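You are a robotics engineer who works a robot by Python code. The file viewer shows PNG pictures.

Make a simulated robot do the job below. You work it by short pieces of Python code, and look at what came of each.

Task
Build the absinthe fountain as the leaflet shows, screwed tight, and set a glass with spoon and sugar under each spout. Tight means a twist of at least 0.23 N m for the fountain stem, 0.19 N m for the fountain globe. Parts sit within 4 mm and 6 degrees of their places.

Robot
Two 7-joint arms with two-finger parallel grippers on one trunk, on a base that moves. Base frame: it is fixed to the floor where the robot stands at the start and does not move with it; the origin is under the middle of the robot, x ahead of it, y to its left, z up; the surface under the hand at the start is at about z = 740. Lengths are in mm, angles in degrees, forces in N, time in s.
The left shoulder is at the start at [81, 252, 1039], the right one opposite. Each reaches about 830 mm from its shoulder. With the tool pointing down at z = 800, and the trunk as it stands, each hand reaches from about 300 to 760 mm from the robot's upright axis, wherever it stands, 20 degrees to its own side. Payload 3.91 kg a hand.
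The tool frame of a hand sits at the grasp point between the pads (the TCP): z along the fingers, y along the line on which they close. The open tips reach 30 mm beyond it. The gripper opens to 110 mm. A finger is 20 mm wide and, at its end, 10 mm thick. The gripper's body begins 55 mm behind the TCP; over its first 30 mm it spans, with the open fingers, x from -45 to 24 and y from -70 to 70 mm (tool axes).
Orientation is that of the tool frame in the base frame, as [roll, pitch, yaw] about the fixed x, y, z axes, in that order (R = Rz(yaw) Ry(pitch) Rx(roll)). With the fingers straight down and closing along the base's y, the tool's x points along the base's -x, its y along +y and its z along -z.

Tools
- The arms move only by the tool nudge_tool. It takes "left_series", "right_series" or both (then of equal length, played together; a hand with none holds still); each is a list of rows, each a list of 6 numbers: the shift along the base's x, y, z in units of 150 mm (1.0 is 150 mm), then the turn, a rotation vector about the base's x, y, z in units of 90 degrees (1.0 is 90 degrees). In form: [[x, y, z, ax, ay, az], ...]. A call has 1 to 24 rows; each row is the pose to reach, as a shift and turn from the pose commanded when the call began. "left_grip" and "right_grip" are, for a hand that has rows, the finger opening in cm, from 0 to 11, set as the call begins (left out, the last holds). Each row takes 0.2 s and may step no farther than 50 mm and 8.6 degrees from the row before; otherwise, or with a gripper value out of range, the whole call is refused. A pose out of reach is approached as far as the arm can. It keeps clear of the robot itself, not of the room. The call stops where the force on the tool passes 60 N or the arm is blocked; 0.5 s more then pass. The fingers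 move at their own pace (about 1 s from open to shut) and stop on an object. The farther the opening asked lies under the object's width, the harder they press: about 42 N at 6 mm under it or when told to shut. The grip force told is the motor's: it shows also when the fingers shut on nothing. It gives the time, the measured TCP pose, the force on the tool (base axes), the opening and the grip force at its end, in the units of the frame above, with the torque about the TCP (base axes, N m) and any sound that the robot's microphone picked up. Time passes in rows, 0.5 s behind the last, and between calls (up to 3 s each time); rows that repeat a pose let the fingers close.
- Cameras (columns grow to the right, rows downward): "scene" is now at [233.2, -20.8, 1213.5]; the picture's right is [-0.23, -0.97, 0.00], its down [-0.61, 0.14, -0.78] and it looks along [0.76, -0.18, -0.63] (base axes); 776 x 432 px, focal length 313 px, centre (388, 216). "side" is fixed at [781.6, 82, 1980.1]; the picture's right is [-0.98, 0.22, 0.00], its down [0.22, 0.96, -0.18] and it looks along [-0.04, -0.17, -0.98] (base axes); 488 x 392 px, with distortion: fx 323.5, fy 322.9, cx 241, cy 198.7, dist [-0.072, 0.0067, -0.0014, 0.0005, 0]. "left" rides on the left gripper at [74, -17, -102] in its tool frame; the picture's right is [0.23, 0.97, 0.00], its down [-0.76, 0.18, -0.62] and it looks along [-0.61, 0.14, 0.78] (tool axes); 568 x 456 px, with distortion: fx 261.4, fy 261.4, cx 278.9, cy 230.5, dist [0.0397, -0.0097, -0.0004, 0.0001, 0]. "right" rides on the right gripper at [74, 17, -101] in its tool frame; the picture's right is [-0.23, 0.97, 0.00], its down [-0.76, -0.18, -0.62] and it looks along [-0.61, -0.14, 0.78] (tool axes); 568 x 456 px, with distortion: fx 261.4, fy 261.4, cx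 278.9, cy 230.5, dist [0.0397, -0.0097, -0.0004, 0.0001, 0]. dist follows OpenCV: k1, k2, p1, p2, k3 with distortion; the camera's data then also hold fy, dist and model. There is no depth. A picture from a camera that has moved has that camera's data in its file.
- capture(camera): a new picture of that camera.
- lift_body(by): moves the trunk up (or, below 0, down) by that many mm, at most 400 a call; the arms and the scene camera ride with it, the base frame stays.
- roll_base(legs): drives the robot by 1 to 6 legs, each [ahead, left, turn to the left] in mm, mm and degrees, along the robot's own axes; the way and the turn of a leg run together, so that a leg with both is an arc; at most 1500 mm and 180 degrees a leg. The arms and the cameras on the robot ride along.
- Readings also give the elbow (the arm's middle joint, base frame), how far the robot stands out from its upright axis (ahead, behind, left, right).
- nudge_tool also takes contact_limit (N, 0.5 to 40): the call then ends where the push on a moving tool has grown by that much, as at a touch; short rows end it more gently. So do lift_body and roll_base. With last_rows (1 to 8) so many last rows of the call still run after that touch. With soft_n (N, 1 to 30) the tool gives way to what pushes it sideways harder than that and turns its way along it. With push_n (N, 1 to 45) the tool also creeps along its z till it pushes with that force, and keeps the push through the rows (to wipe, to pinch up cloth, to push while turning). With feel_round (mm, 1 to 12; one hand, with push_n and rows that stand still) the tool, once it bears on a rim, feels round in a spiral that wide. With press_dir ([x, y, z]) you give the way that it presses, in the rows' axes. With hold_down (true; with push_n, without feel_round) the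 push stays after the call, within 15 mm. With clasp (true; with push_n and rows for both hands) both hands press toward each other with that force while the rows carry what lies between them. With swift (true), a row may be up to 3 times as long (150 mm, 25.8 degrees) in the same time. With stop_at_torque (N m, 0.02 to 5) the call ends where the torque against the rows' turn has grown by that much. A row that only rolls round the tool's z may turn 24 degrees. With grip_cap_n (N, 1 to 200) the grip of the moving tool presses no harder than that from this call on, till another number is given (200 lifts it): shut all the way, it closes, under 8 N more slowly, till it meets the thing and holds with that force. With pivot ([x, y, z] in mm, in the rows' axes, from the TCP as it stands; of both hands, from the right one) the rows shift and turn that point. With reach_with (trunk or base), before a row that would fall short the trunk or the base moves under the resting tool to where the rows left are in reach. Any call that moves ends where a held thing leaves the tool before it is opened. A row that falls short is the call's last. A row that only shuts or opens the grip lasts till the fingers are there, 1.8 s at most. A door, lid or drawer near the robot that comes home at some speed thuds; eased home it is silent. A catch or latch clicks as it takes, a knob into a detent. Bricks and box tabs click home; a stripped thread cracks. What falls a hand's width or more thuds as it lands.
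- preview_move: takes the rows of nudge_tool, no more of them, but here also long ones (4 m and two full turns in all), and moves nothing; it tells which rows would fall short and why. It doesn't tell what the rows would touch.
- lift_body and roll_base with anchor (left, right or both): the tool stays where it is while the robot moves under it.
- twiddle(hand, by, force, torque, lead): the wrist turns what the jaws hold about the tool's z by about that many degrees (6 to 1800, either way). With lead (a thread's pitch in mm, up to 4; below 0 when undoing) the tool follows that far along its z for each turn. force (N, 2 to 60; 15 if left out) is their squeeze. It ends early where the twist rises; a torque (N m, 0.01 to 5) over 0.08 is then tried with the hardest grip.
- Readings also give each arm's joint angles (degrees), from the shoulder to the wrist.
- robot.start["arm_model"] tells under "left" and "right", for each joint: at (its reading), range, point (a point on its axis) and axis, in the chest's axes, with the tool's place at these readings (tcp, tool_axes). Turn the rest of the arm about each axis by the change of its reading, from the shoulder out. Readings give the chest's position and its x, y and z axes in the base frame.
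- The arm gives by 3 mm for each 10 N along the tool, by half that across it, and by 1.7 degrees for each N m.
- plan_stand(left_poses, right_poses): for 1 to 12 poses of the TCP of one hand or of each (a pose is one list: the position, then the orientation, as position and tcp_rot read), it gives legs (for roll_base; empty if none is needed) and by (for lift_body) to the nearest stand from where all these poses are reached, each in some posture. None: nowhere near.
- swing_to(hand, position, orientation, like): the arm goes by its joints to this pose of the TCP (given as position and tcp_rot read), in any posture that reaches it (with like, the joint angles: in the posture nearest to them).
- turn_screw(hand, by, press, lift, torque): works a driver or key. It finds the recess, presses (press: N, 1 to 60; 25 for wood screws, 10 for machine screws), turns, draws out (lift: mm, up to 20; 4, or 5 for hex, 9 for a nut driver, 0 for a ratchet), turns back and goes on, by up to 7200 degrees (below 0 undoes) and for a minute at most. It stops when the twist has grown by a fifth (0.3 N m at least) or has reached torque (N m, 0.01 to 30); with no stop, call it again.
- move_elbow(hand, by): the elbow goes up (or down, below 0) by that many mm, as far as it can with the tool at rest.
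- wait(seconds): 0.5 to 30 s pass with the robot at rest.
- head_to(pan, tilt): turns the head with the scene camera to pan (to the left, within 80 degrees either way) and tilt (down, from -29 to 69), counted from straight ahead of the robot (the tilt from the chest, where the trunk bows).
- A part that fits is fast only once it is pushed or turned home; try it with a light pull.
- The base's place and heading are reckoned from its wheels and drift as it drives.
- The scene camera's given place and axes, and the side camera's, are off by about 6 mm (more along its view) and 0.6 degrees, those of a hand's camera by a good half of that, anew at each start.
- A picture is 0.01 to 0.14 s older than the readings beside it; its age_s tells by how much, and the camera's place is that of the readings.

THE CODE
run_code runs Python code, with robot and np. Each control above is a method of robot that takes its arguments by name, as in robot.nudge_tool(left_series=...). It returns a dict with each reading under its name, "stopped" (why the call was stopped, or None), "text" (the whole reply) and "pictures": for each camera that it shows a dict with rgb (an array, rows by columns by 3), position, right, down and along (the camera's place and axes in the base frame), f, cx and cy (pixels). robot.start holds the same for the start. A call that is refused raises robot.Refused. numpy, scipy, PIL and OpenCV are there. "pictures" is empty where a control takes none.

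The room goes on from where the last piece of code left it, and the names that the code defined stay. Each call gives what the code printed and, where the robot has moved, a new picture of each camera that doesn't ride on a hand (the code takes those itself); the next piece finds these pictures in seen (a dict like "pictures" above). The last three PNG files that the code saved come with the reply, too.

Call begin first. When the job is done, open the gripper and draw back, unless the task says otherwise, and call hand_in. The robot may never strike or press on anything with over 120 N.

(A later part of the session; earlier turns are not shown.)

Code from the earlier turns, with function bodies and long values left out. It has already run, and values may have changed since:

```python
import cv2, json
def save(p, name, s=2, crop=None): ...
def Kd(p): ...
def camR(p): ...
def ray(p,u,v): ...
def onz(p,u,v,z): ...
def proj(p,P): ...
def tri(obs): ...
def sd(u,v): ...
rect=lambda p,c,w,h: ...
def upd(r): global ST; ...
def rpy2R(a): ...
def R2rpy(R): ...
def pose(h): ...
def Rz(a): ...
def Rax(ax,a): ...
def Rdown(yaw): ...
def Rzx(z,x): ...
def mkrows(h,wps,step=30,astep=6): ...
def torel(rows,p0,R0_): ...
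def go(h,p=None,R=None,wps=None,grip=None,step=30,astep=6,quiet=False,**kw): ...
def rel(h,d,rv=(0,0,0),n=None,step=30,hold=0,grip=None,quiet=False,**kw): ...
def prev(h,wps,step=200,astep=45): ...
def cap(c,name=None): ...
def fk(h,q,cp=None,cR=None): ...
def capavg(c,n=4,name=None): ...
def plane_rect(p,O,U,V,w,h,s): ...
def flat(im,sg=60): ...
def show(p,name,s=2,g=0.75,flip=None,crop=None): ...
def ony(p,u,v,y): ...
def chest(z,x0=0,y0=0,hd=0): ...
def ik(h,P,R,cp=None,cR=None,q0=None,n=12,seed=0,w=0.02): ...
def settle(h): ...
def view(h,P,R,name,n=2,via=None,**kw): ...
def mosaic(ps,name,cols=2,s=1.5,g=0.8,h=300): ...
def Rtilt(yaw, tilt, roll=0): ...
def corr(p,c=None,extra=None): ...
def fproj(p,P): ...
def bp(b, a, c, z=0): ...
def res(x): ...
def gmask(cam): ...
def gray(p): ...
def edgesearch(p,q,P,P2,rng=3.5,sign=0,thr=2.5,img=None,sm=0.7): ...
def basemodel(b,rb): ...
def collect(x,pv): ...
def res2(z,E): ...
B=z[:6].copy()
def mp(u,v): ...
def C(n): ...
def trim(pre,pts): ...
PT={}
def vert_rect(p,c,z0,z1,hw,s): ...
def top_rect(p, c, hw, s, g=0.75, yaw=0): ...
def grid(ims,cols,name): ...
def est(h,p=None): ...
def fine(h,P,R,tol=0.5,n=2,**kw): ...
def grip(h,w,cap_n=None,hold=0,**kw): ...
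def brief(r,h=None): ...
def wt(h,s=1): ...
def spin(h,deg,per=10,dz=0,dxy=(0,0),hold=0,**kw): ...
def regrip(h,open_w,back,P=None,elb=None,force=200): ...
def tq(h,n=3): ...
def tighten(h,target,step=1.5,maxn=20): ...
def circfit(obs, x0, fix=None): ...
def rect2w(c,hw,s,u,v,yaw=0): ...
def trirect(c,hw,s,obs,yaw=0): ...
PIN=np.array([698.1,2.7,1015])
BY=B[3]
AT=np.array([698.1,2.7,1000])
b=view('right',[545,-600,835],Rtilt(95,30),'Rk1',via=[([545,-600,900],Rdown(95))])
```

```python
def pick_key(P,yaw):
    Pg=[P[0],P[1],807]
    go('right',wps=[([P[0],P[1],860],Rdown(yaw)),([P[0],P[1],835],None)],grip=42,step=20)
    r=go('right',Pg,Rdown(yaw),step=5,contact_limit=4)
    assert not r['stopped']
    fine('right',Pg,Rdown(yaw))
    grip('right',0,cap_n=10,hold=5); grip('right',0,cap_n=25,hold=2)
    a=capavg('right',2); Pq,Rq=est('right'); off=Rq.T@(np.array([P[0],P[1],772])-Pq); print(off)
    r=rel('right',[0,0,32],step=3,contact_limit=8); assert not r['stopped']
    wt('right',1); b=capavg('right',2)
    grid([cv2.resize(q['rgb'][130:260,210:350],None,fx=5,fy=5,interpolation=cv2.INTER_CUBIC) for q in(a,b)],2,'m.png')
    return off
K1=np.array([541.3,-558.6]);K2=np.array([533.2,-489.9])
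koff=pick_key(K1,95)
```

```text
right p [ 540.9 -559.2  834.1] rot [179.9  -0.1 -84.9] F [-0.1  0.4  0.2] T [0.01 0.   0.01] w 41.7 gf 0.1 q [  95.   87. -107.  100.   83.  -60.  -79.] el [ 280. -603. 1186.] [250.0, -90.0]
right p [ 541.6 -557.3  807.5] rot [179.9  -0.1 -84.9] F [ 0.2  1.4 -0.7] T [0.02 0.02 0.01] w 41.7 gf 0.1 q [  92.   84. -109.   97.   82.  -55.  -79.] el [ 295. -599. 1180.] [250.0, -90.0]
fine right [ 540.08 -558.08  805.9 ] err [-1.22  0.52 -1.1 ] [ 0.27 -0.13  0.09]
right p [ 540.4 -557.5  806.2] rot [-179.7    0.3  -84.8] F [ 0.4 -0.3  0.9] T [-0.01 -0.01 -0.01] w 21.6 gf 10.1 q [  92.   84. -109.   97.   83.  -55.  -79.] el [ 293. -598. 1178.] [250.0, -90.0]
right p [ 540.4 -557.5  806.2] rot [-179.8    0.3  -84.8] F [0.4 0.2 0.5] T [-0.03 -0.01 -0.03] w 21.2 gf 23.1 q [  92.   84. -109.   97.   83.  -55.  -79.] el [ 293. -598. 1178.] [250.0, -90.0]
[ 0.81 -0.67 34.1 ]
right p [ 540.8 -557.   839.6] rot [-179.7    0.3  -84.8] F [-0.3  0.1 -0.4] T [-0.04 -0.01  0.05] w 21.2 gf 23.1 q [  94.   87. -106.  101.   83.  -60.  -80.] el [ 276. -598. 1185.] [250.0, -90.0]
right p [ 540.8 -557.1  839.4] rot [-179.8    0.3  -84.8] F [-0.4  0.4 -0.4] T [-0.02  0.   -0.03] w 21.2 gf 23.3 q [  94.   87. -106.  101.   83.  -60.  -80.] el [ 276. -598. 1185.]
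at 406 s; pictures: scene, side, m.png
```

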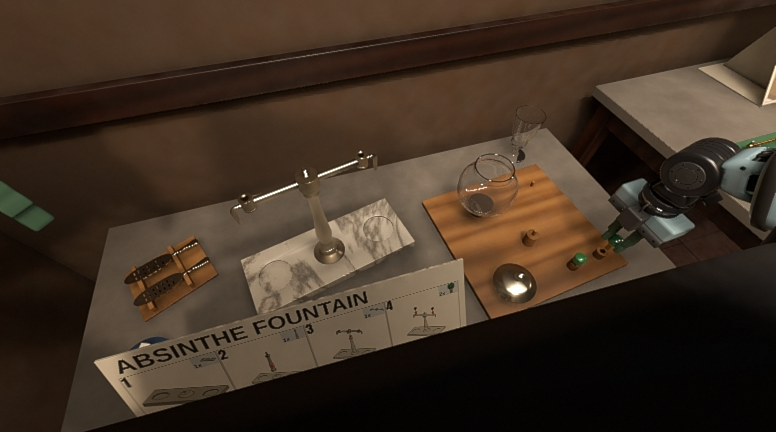

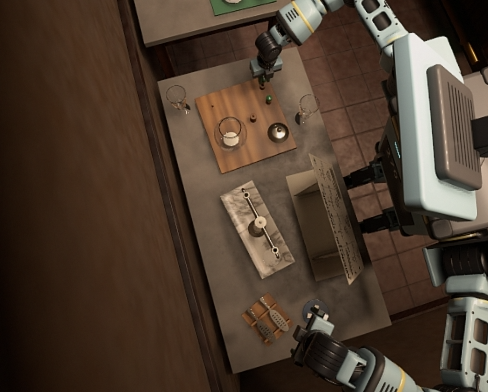

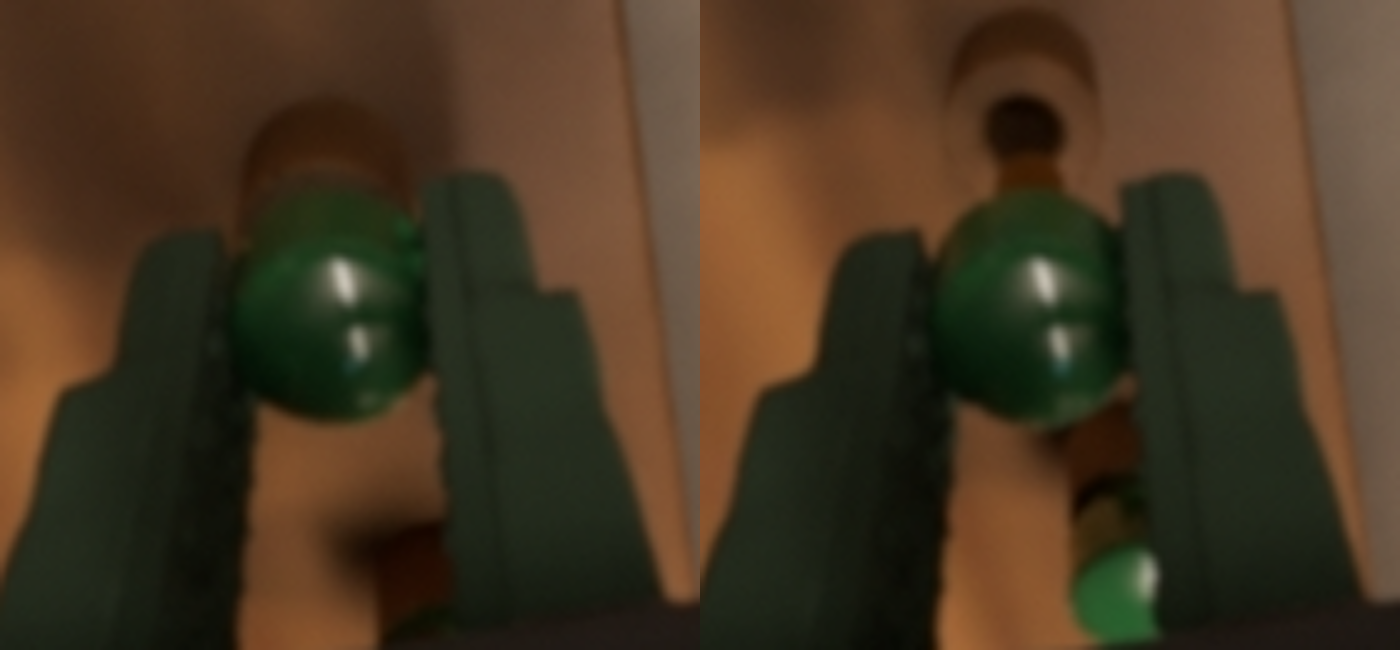

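```python
TAPR=np.array([721.3,-89.2,1000]);TAPL=np.array([675.5,94.2,1000])
Rk=Rdown(BY+90)
go('right',wps=[([541,-557,1000],None),([640,-330,1100],Rk),([TAPR[0],TAPR[1],1100],Rk)],step=30)
a=view('right',[TAPR[0],TAPR[1],1085],Rk,'Rk3')
Ph=TAPR+[0,0,34+26]-Rk@np.array([.8,0,0])
go('right',Ph,Rk,step=10); fine('right',Ph,Rk)
b=capavg('right',2,'Rk4'); c=capavg('scene',3,'Sk4')
d=view('left',[790,110,1065],Rtilt(-108,55),'Lk4',via=[([740,260,1090],Rtilt(-110,30))])
grid([top_rect(C('Rk3'),TAPR,25,10,yaw=BY),top_rect(C('Rk4'),TAPR,25,10,yaw=BY)],2,'m.png')
grid([vert_rect(C(n),TAPR,970,1060,25,8) for n in ['Rk4','Sk4','Lk4']],3,'m2.png')
```

```text
right p [ 722.3  -89.1 1099.2] rot [179.7  -0.2 -76.3] F [ 0.8 -0.3  0.4] T [ 0.01 -0.03 -0.03] w 21.2 gf 23.7 q [118.  18. -90.  81.  99. -95. -41.] el [ 555. -345. 1262.] [230.0, -130.0]
right p [ 720.   -89.6 1085.6] rot [-179.9    0.2  -75.8] F [-0.3  0.2 -0.8] T [ 0.01 -0.01 -0.04] w 21.2 gf 23.2 q [117.  19. -90.  82.  98. -93. -41.] el [ 554. -350. 1253.] [230.0, -130.0]
right p [ 720.9  -88.1 1058.6] rot [-179.9    0.2  -75.8] F [-0.3 -0.7  0. ] T [ 0.01 -0.03  0.02] w 21.2 gf 24.1 q [114.  19. -91.  83.  96. -91. -41.] el [ 558. -348. 1239.] [210.0, -130.0]
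fine right [ 721.78  -87.91 1060.18] err [0.68 0.51 0.18] [-0.27  0.05  0.17]
left p [ 790.  110. 1065.] rot [-179.7   54.9   72. ] F [ 0.6 -0.1  0.2] T [ 0.03 -0.03 -0.02] w 110.0 gf 0.0 q [105.  26. -87.  50. 141. -85. -88.] el [ 547.  353. 1179.] [90.0, -260.0]
at 418 s; pictures: scene, side, m.png, m2.png
```

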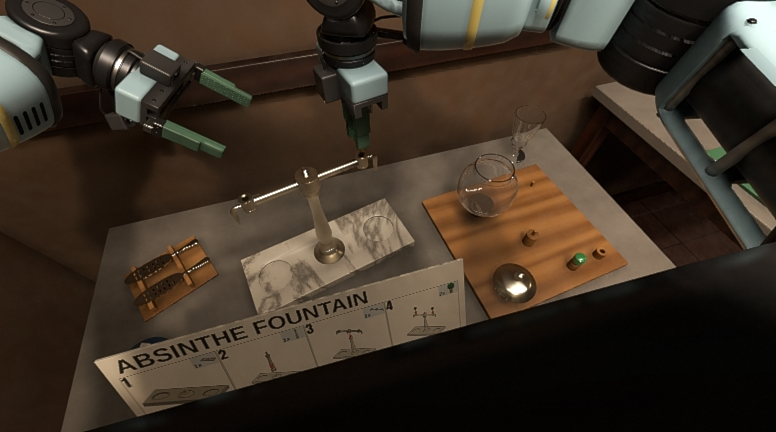

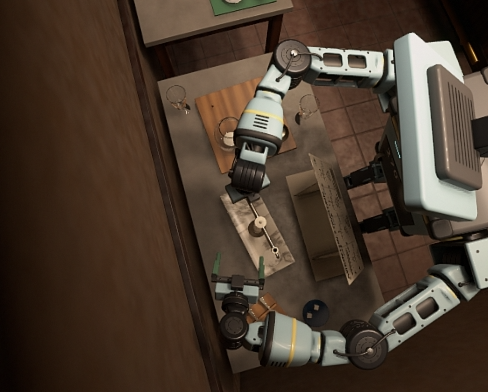

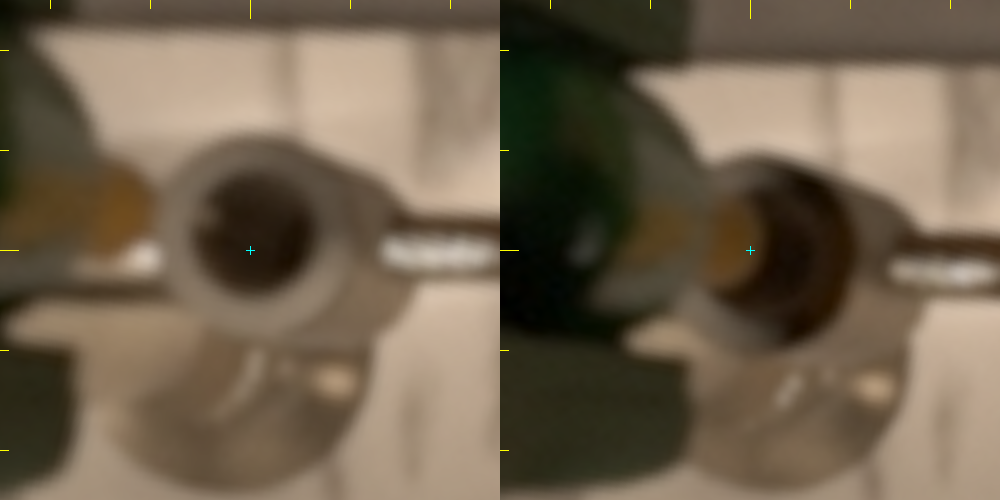

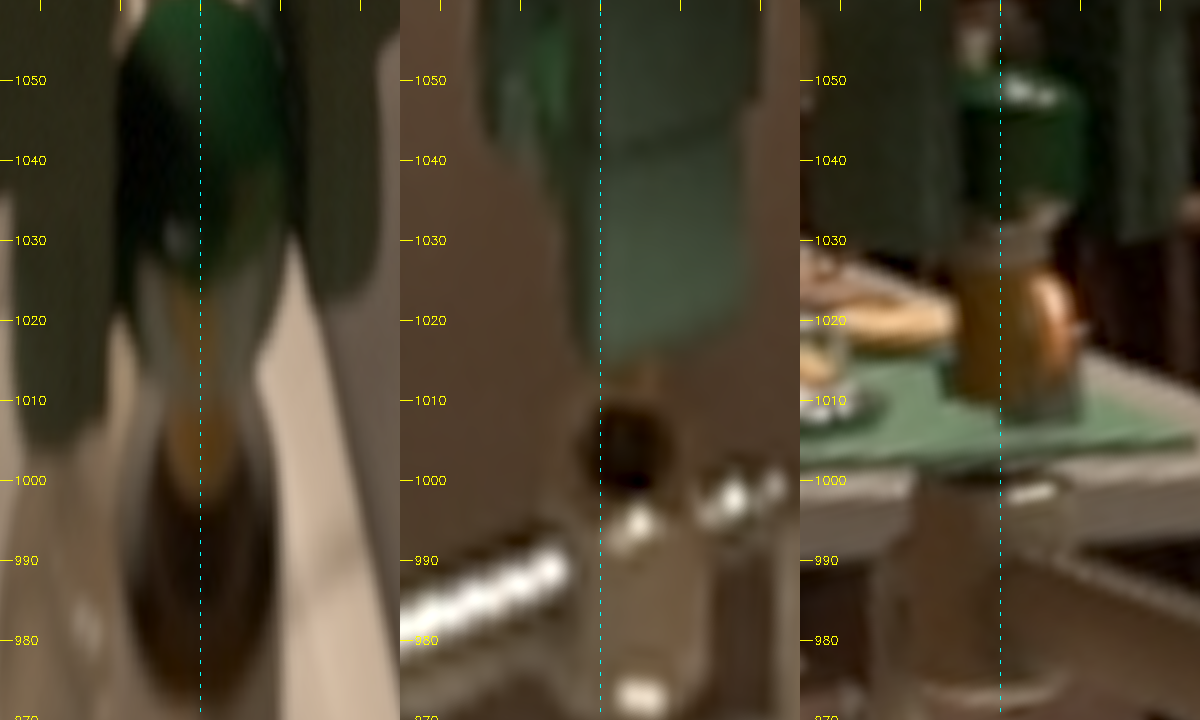

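```python
r=rel('right',[0,0,-30],n=24,contact_limit=4)
wt('right',1)
d=capavg('left',2,'Lk5');b=capavg('right',2,'Rk5')
grid([vert_rect(C(n),TAPR,970,1060,25,8) for n in ['Lk4','Lk5','Rk5']],3,'m2.png')
```

```text
right p [ 721.4  -87.2 1029.7] rot [180.   -0.2 -75.8] F [0.5 0.4 1.7] T [ 0.05 -0.01 -0.03] w 21.2 gf 23.3 q [113.  19. -94.  83.  94. -88. -40.] el [ 558. -351. 1228.] [210.0, -130.0]
right p [ 721.3  -87.2 1029.4] rot [180.   -0.1 -75.8] F [0.2 0.8 0.1] T [ 0.03 -0.02  0.02] w 21.2 gf 23.8 q [113.  19. -94.  83.  94. -88. -40.] el [ 556. -350. 1225.]
at 424 s; pictures: scene, side, m2.png
```

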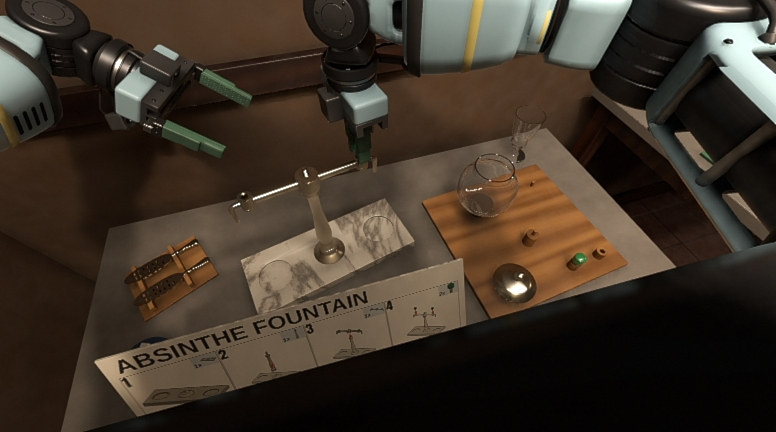

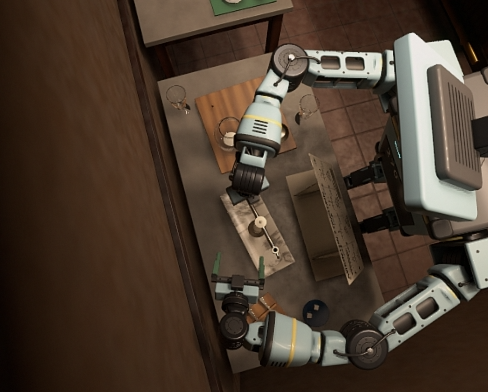

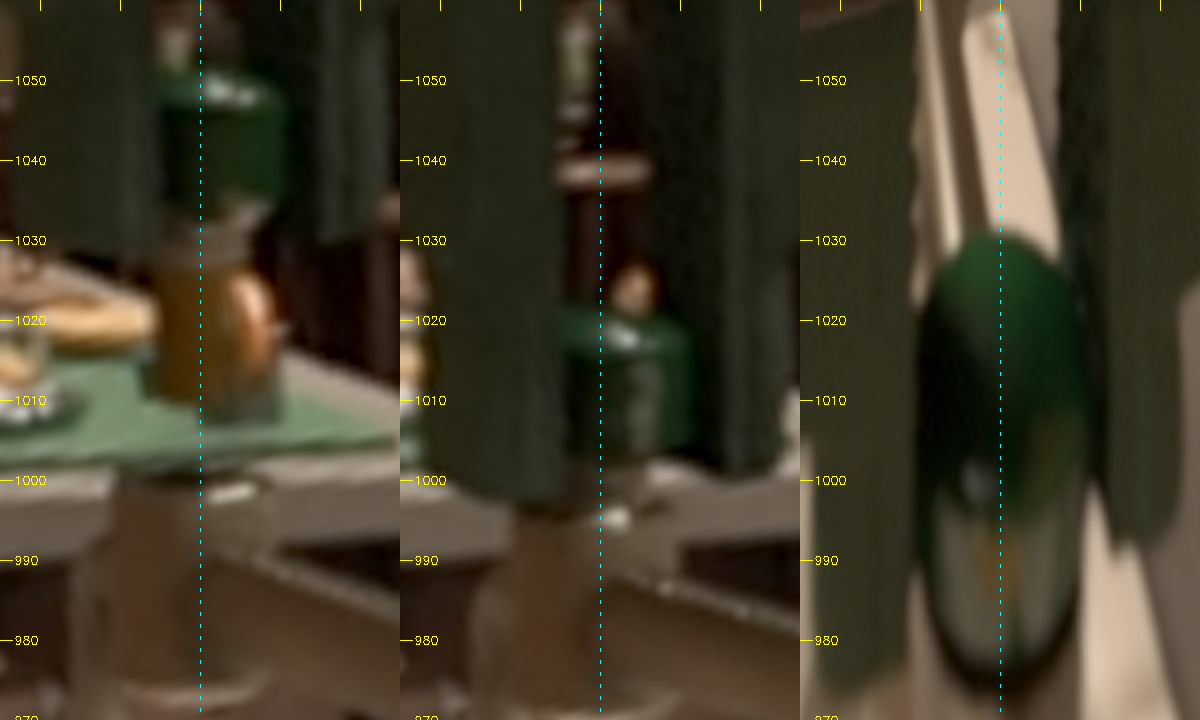

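```python
r=rel('right',[0,0,-4],n=8,contact_limit=4)
wt('right',1); d=capavg('left',2,'Lk6')
z_=pose('right')[0][2]
rel('right',[0,0,1033-z_],n=4,hold=1)
d=capavg('left',2,'Lk7')
grip('right',42,hold=3)
rel('right',[0,0,45],step=10)
d=capavg('left',2,'Lk8')
grid([vert_rect(C(n),TAPR,970,1060,25,8) for n in ['Lk5','Lk6','Lk7','Lk8']],4,'m2.png')
```

```text
right p [ 721.2  -88.6 1027.5] rot [180.   -0.2 -75.8] F [ 0.9 -1.6  5.2] T [0.02 0.03 0.03] w 21.2 gf 23.4 q [113.  19. -94.  83.  94. -88. -41.] el [ 561. -349. 1225.] [210.0, -130.0]
  >> ['heard: snap']
right p [ 721.3  -88.7 1027.4] rot [180.   -0.2 -75.8] F [ 0.1 -0.7  3.9] T [0.   0.03 0.04] w 21.2 gf 23.5 q [113.  19. -94.  83.  94. -88. -41.] el [ 560. -348. 1223.]
right p [ 721.9  -87.  1030.7] rot [179.9  -0.1 -76.2] F [ 0.   0.5 -0.2] T [-0.04 -0.01  0.  ] w 21.2 gf 24.0 q [113.  19. -93.  83.  94. -89. -40.] el [ 559. -349. 1226.] [210.0, -130.0]
right p [ 721.9  -87.1 1030.9] rot [179.9  -0.1 -76.2] F [ 0.3 -1.3  0. ] T [-0.03 -0.03  0.01] w 42.2 gf 0.0 q [113.  19. -93.  83.  94. -89. -40.] el [ 559. -349. 1226.] [210.0, -130.0]
right p [ 721.5  -86.2 1076.6] rot [179.9  -0.1 -76.2] F [ 0.5 -0.2  0.3] T [-0.02  0.02  0.  ] w 42.2 gf 0.2 q [116.  19. -90.  82.  97. -93. -40.] el [ 555. -349. 1246.] [210.0, -130.0]
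at 431 s; pictures: scene, side, m2.png
```

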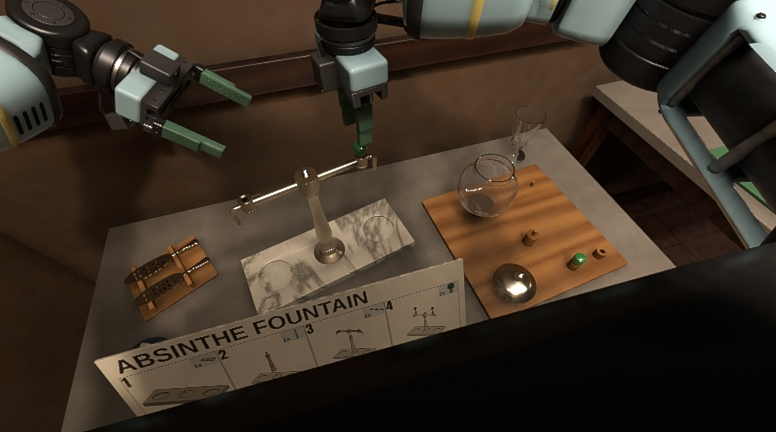

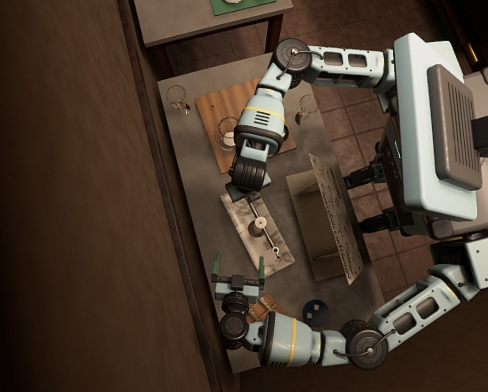

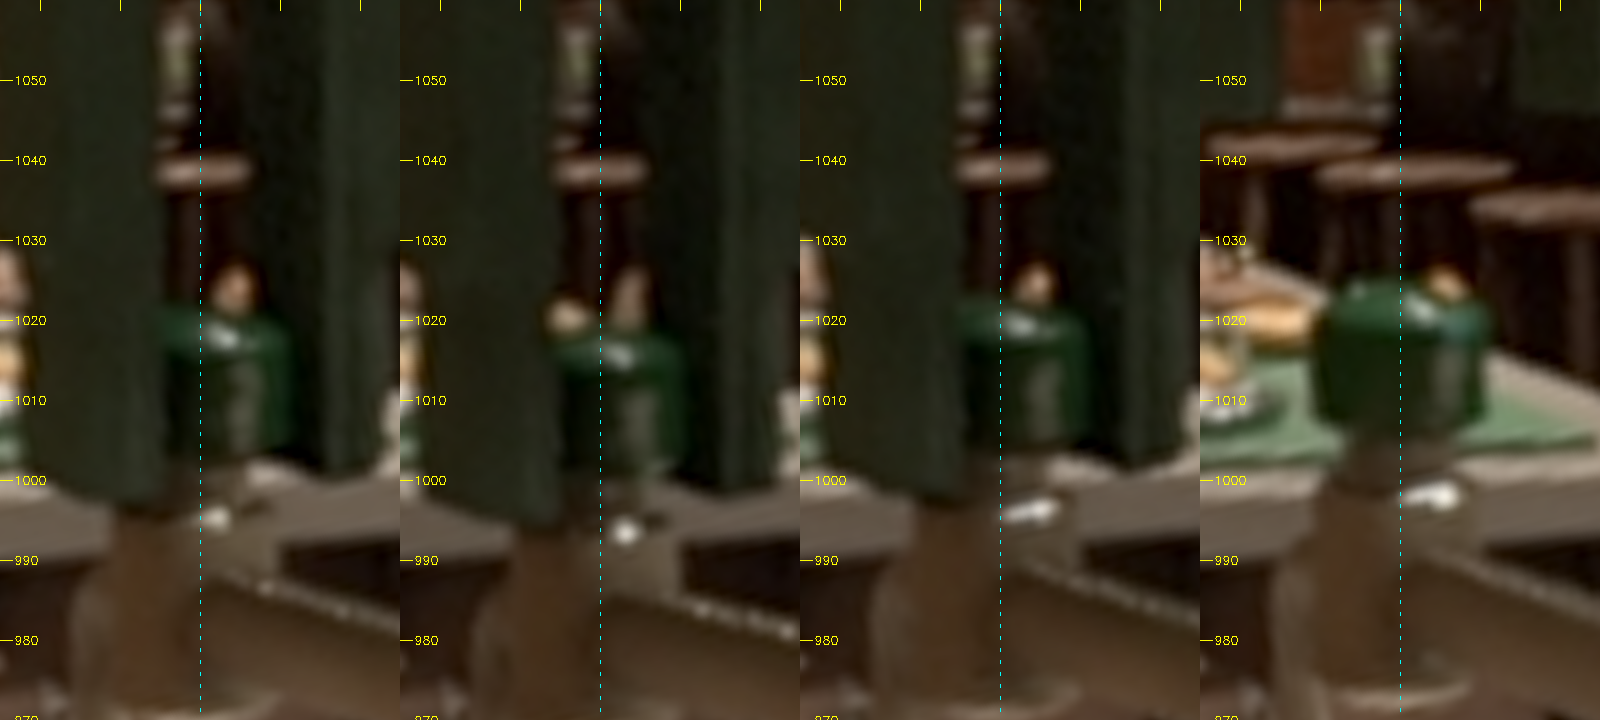

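```python
go('left',wps=[([790,230,1075],None)],step=30)
go('right',wps=[([721,-89,1100],None),([640,-330,1100],Rdown(95)),([K2[0],K2[1],1000],Rdown(95))],step=35)
koff=pick_key(K2,95)
```

```text
left p [ 790.4  230.9 1075.6] rot [-179.7   55.    71.9] F [-0.2  0.   0. ] T [ 0.02 -0.02 -0.01] w 110.0 gf 0.1 q [104.  33. -82.  40. 138. -99. -96.] el [ 531.  385. 1185.] [80.0, -270.0]
right p [ 531.7 -491.3 1000.6] rot [-179.6    0.2  -85. ] F [ 0.5 -0.1 -1.4] T [ 0.02  0.04 -0.02] w 42.2 gf 0.1 q [107.  94. -91. 121.  89. -87. -68.] el [ 246. -604. 1202.] [240.0, -100.0]
right p [ 535.5 -491.2  834.7] rot [179.7  -0.3 -85. ] F [0.2 0.2 0.1] T [ 0.01 -0.01  0.02] w 42.2 gf 0.0 q [  97.   84. -111.  111.   76.  -61.  -64.] el [ 295. -597. 1183.] [230.0, -100.0]
right p [ 532.6 -488.   807.2] rot [180.    0.3 -85. ] F [-0.1 -0.3 -0.7] T [0.03 0.02 0.  ] w 42.2 gf 0.0 q [  94.   82. -112.  108.   75.  -56.  -64.] el [ 303. -597. 1174.] [230.0, -110.0]
fine right [ 532.3  -488.61  808.09] err [-0.9   1.29  1.09] [0.31 0.19 0.02]
right p [ 533.4 -488.5  808.1] rot [179.9   0.3 -85. ] F [ 0.3 -0.7 -1.2] T [-0.02  0.02  0.  ] w 21.7 gf 10.4 q [  94.   82. -112.  108.   75.  -56.  -64.] el [ 303. -597. 1174.] [230.0, -110.0]
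right p [ 533.4 -488.6  808.1] rot [179.9   0.3 -85. ] F [ 0.5 -0.4  0. ] T [ 0.01 -0.01 -0.01] w 21.2 gf 23.5 q [  94.   82. -112.  108.   75.  -56.  -64.] el [ 303. -597. 1174.] [230.0, -110.0]
[ 1.54 -0.57 36.18]
right p [ 534.1 -488.4  839. ] rot [179.9   0.3 -85. ] F [ 0.2 -0.3 -1.4] T [0.01 0.02 0.01] w 21.2 gf 23.4 q [  96.   85. -109.  112.   76.  -61.  -65.] el [ 288. -600. 1182.] [230.0, -100.0]
right p [ 534.1 -488.4  838.8] rot [179.9   0.3 -85. ] F [-0.9 -0.3  0.3] T [ 0.02 -0.03  0.  ] w 21.2 gf 24.0 q [  96.   85. -109.  112.   76.  -61.  -65.] el [ 288. -600. 1182.]
at 448 s; pictures: scene, side, m.png
```

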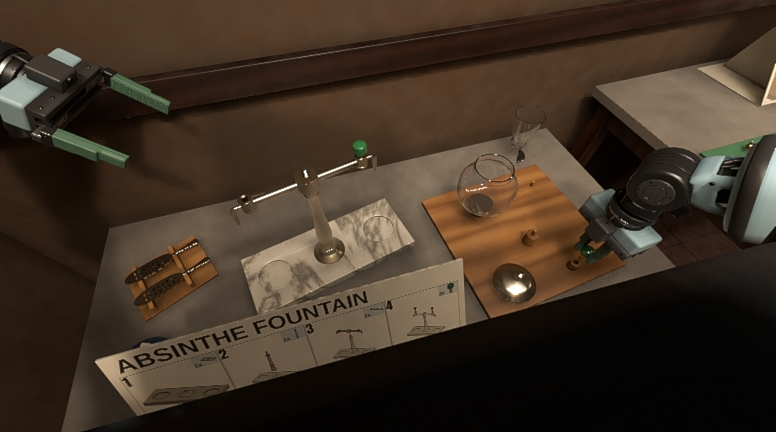

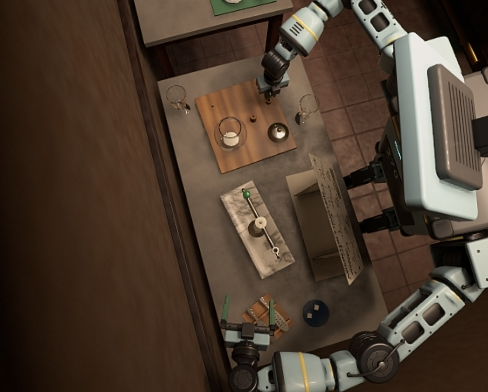

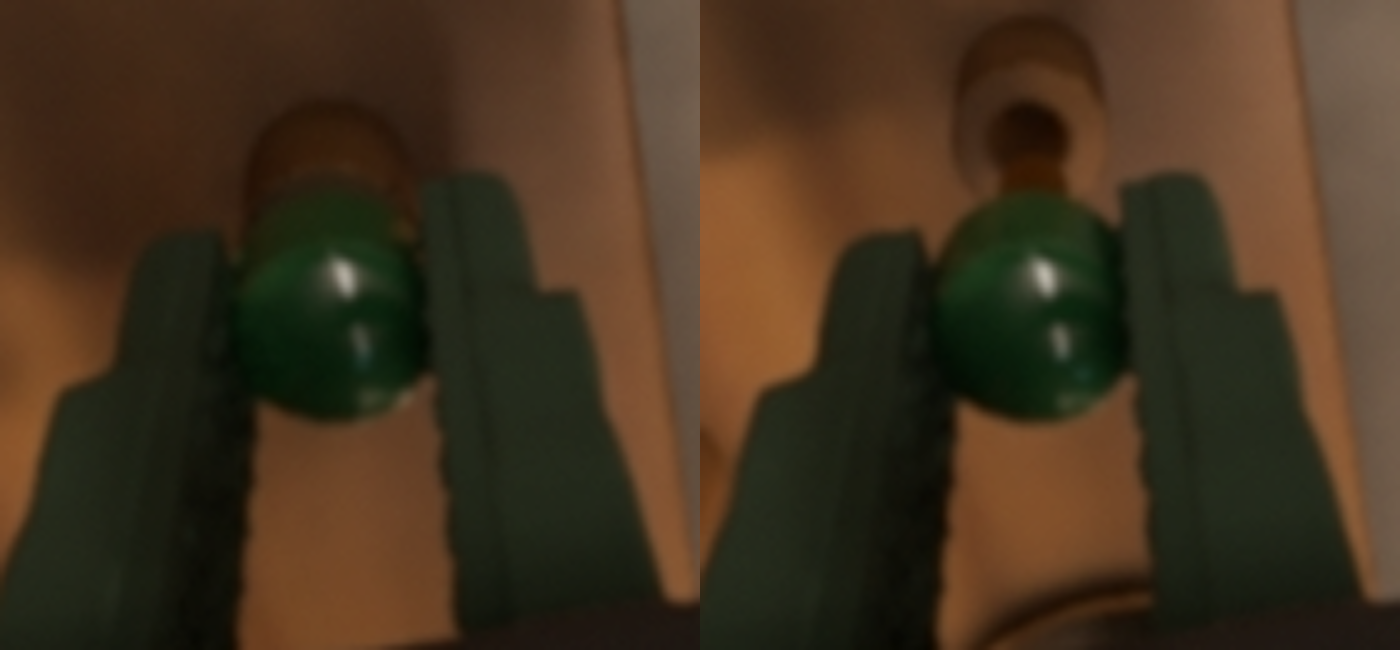

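```python
W=[([534,-488,1000],None),([640,-330,1105],Rk),([700,-50,1105],Rk),([TAPL[0],TAPL[1],1100],Rk)]
prev('right',W+[([TAPL[0],TAPL[1],1027],Rk)],step=100)
go('right',wps=W,step=30)
a=view('right',[TAPL[0],TAPL[1],1085],Rk,'Rk3')
Ph=TAPL+[0,0,35+26]-Rk@np.array([1.,0,0])
go('right',Ph,Rk,step=10); fine('right',Ph,Rk)
b=capavg('right',2,'Rk4'); c=capavg('scene',3,'Sk4'); d=capavg('left',2,'Lk4')
grid([top_rect(C('Rk3'),TAPL,25,10,yaw=BY),top_rect(C('Rk4'),TAPL,25,10,yaw=BY)],2,'m.png')
grid([vert_rect(C(n),TAPL,970,1060,25,8) for n in ['Rk4','Sk4','Lk4']],3,'m2.png')
```

```text
every row is in reach
right p [ 673.7   92.7 1099.6] rot [-180.    -0.3  -75.9] F [0.6 0.9 0. ] T [-0.01 -0.02  0.03] w 21.2 gf 23.7 q [120.  -9. -90.  63. 100. -94. -32.] el [ 552. -189. 1262.] [210.0, -140.0]
right p [ 675.4   94.7 1086.2] rot [-179.6    0.3  -75.7] F [-0.1  0.1 -0.8] T [ 0.   -0.02 -0.01] w 21.2 gf 23.3 q [118.  -9. -90.  64.  99. -92. -32.] el [ 555. -190. 1258.] [210.0, -140.0]
right p [ 674.4   94.9 1060.7] rot [179.6   0.1 -76.2] F [-0.4  0.3 -0.4] T [ 0.01  0.   -0.02] w 21.2 gf 23.3 q [116.  -9. -91.  64.  98. -91. -31.] el [ 556. -190. 1240.] [200.0, -140.0]
fine right [ 674.67   96.82 1060.69] err [-0.58  1.65 -0.31] [-0.18 -0.11  0.17]
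at 458 s; pictures: scene, side, m.png, m2.png
```

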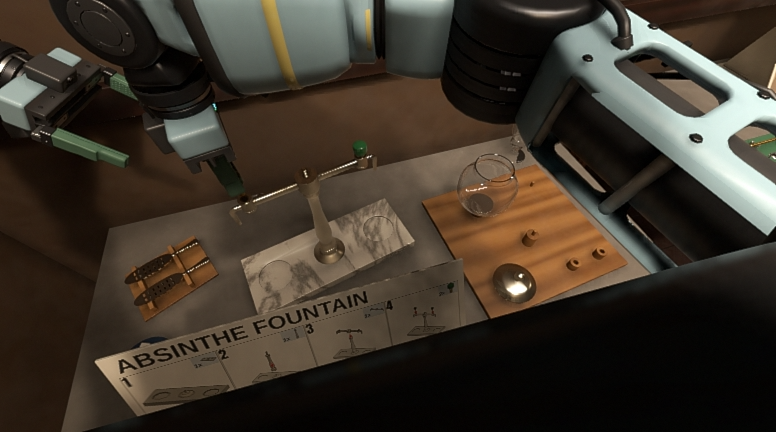

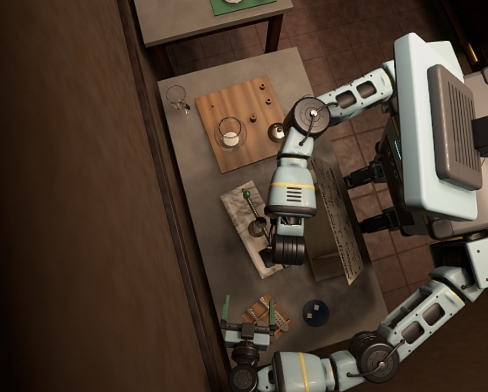

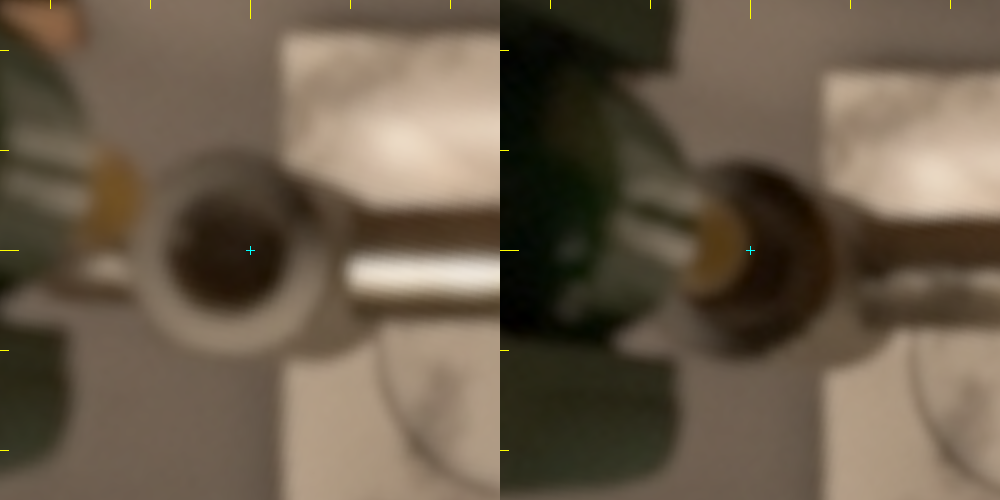

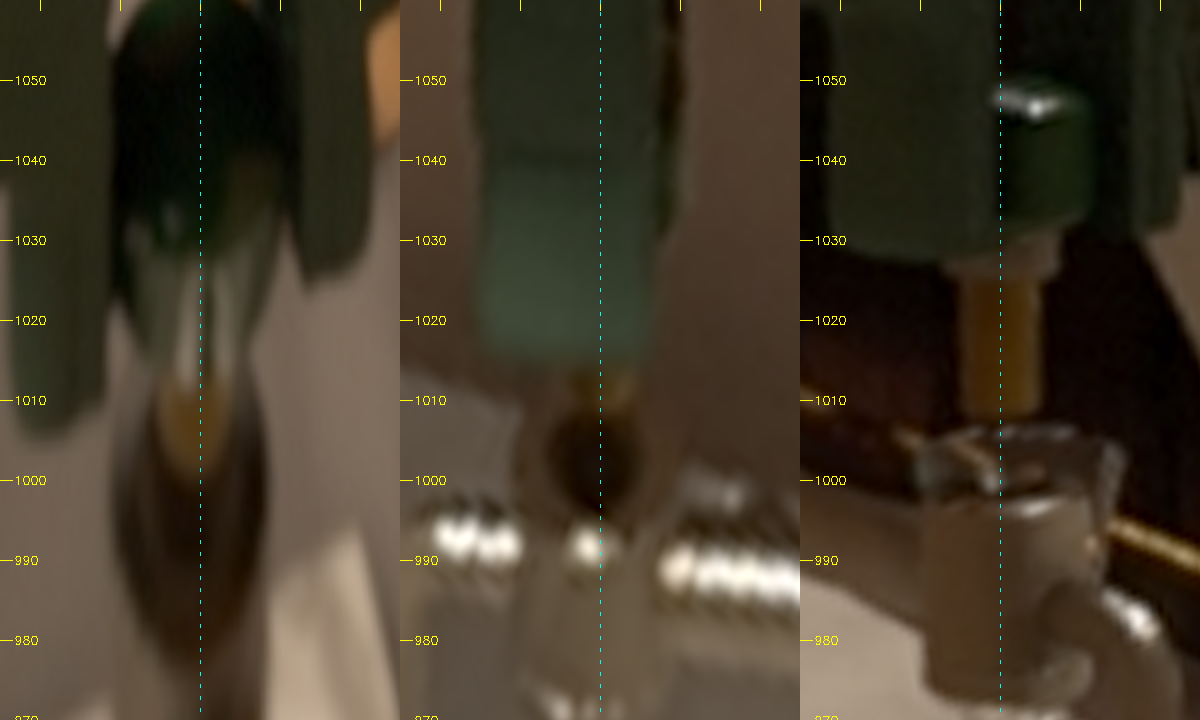

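```python
rel('right',[-.6,.5,-4],n=3,hold=1,quiet=True)
r=rel('right',[0,0,-26],n=24,contact_limit=4)
wt('right',.5); d=capavg('left',2,'Lk5')
grid([vert_rect(C(n),TAPL,970,1060,25,8) for n in ['Lk4','Lk5']],2,'m2.png')
```

```text
right p [ 674.2   97.  1033.9] rot [-180.    -0.2  -75.8] F [ 0.4 -0.1  2.6] T [-0.03  0.02  0.  ] w 21.2 gf 23.2 q [114.  -9. -94.  65.  96. -88. -31.] el [ 556. -191. 1231.] [200.0, -140.0]
right p [ 674.1   97.  1033.5] rot [-180.    -0.3  -75.8] F [-0.2 -0.3  1.8] T [-0.03  0.   -0.01] w 21.2 gf 23.0 q [114.  -9. -94.  65.  96. -88. -31.] el [ 556. -191. 1231.]
at 465 s; pictures: scene, side, m2.png
```

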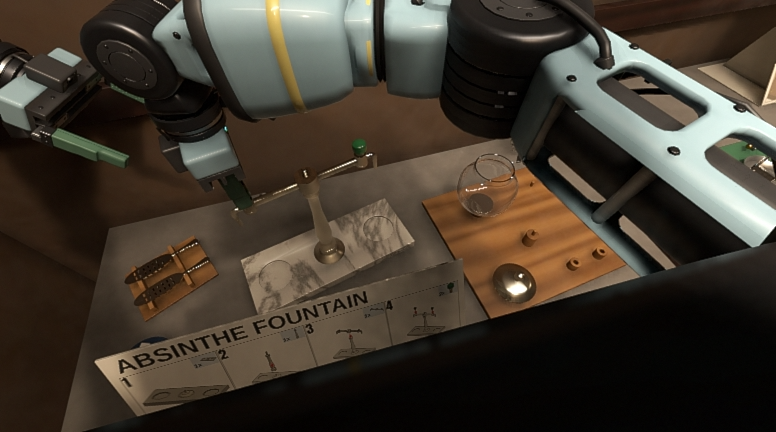

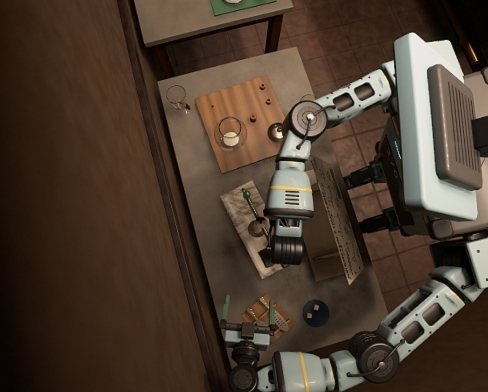

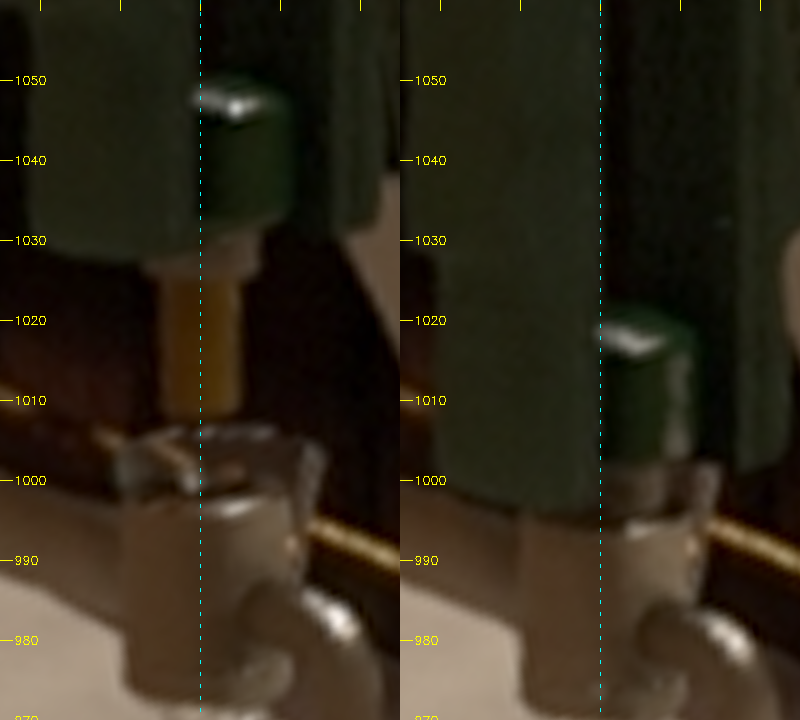

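```python
for i in range(4):
    r=rel('right',[0,0,-1.5],n=3,hold=1)
    if 'snap' in r['text'] or r['right_wrist_force'][2]>8: break
wt('right',.5); d=capavg('left',2,'Lk6')
grid([vert_rect(C(n),TAPL,970,1060,25,8) for n in ['Lk5','Lk6']],2,'m2.png')
```

```text
right p [ 674.6   97.8 1030.1] rot [-180.    -0.3  -75.8] F [-0.3  0.9  3. ] T [-0.02  0.    0.02] w 21.2 gf 23.9 q [113.  -9. -94.  65.  96. -88. -31.] el [ 556. -189. 1231.] [200.0, -140.0]
  >> ['heard: snap']
right p [ 674.6   97.8 1030. ] rot [-180.    -0.3  -75.8] F [0.5 0.3 2.6] T [-0.07 -0.01 -0.03] w 21.2 gf 23.2 q [113.  -9. -94.  65.  96. -88. -31.] el [ 556. -189. 1231.]
at 466 s; pictures: scene, side, m2.png
```

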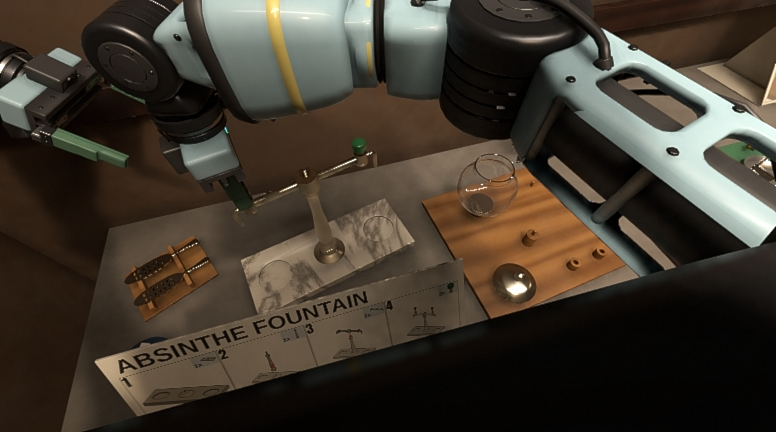

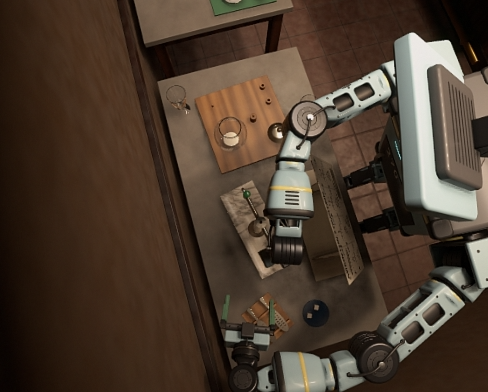

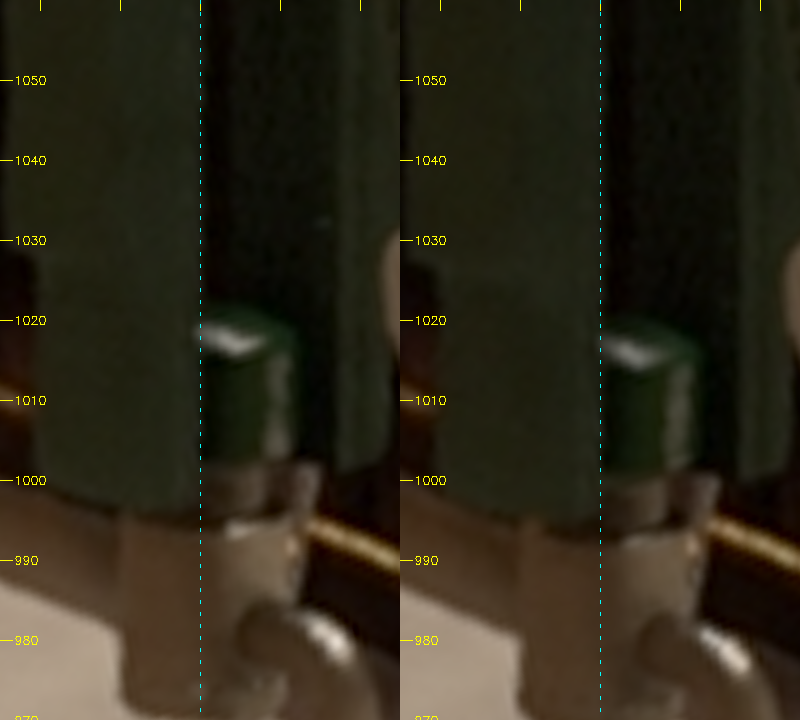

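```python
rel('right',[0,0,8],n=6,hold=1,contact_limit=6); wt('right',.5); d=capavg('left',2,'Lk7')
rel('right',[0,0,-3.5],n=3,hold=1); d=capavg('left',2,'Lk8')
grip('right',42,hold=3)
rel('right',[0,0,60],step=10)
d=capavg('left',2,'Lk9')
grid([vert_rect(C(n),TAPL,970,1060,25,8) for n in ['Lk6','Lk7','Lk8','Lk9']],4,'m2.png')
a=view('right',[720,0,1105],Rdown(BY),'Ra9')
grid([top_rect(C('Ra9'),AT-[0,0,13],(130,25),6,yaw=BY),top_rect(C('Ra9'),AT+[0,0,20],(130,25),6,yaw=BY)],1,'m.png')
```

```text
right p [ 675.1   96.8 1037.5] rot [-180.    -0.3  -75.8] F [ 0.8 -2.8 -2.6] T [-0.01 -0.02 -0.01] w 21.2 gf 23.2 q [114.  -9. -93.  65.  96. -89. -31.] el [ 556. -190. 1231.] [200.0, -140.0]
right p [ 675.1   96.8 1037.6] rot [-180.    -0.3  -75.8] F [ 1.2 -2.8 -1.4] T [-0.01 -0.01  0.02] w 21.2 gf 23.0 q [114.  -9. -93.  65.  96. -89. -31.] el [ 556. -190. 1231.]
right p [ 674.1   96.4 1034. ] rot [-179.9   -0.3  -75.8] F [ 0.3 -1.8 -0.6] T [-0.07  0.   -0.02] w 21.2 gf 23.7 q [114.  -9. -94.  65.  96. -88. -31.] el [ 553. -187. 1230.] [200.0, -140.0]
right p [ 673.8   96.3 1033.5] rot [-179.8    0.1  -75.8] F [0.  0.5 0.9] T [-0.01  0.02  0.01] w 42.2 gf 0.0 q [114.  -9. -93.  65.  96. -88. -30.] el [ 558. -191. 1230.] [200.0, -140.0]
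right p [ 673.5   96.5 1093.5] rot [-179.8    0.1  -75.8] F [-0.4  0.1  0.2] T [-0.01 -0.03 -0.02] w 42.2 gf 0.0 q [119.  -9. -90.  63. 100. -93. -32.] el [ 551. -188. 1262.] [200.0, -140.0]
right p [ 720.7   -0.3 1106.1] rot [-179.9   -0.1 -166.2] F [ 0.2 -0.4  0.6] T [ 0.    0.01 -0.02] w 42.2 gf 0.1 q [122.   4. -95.  68. 104. -92.  50.] el [ 558. -265. 1280.] [140.0, -220.0]
at 475 s; pictures: scene, side, m2.png, m.png
```

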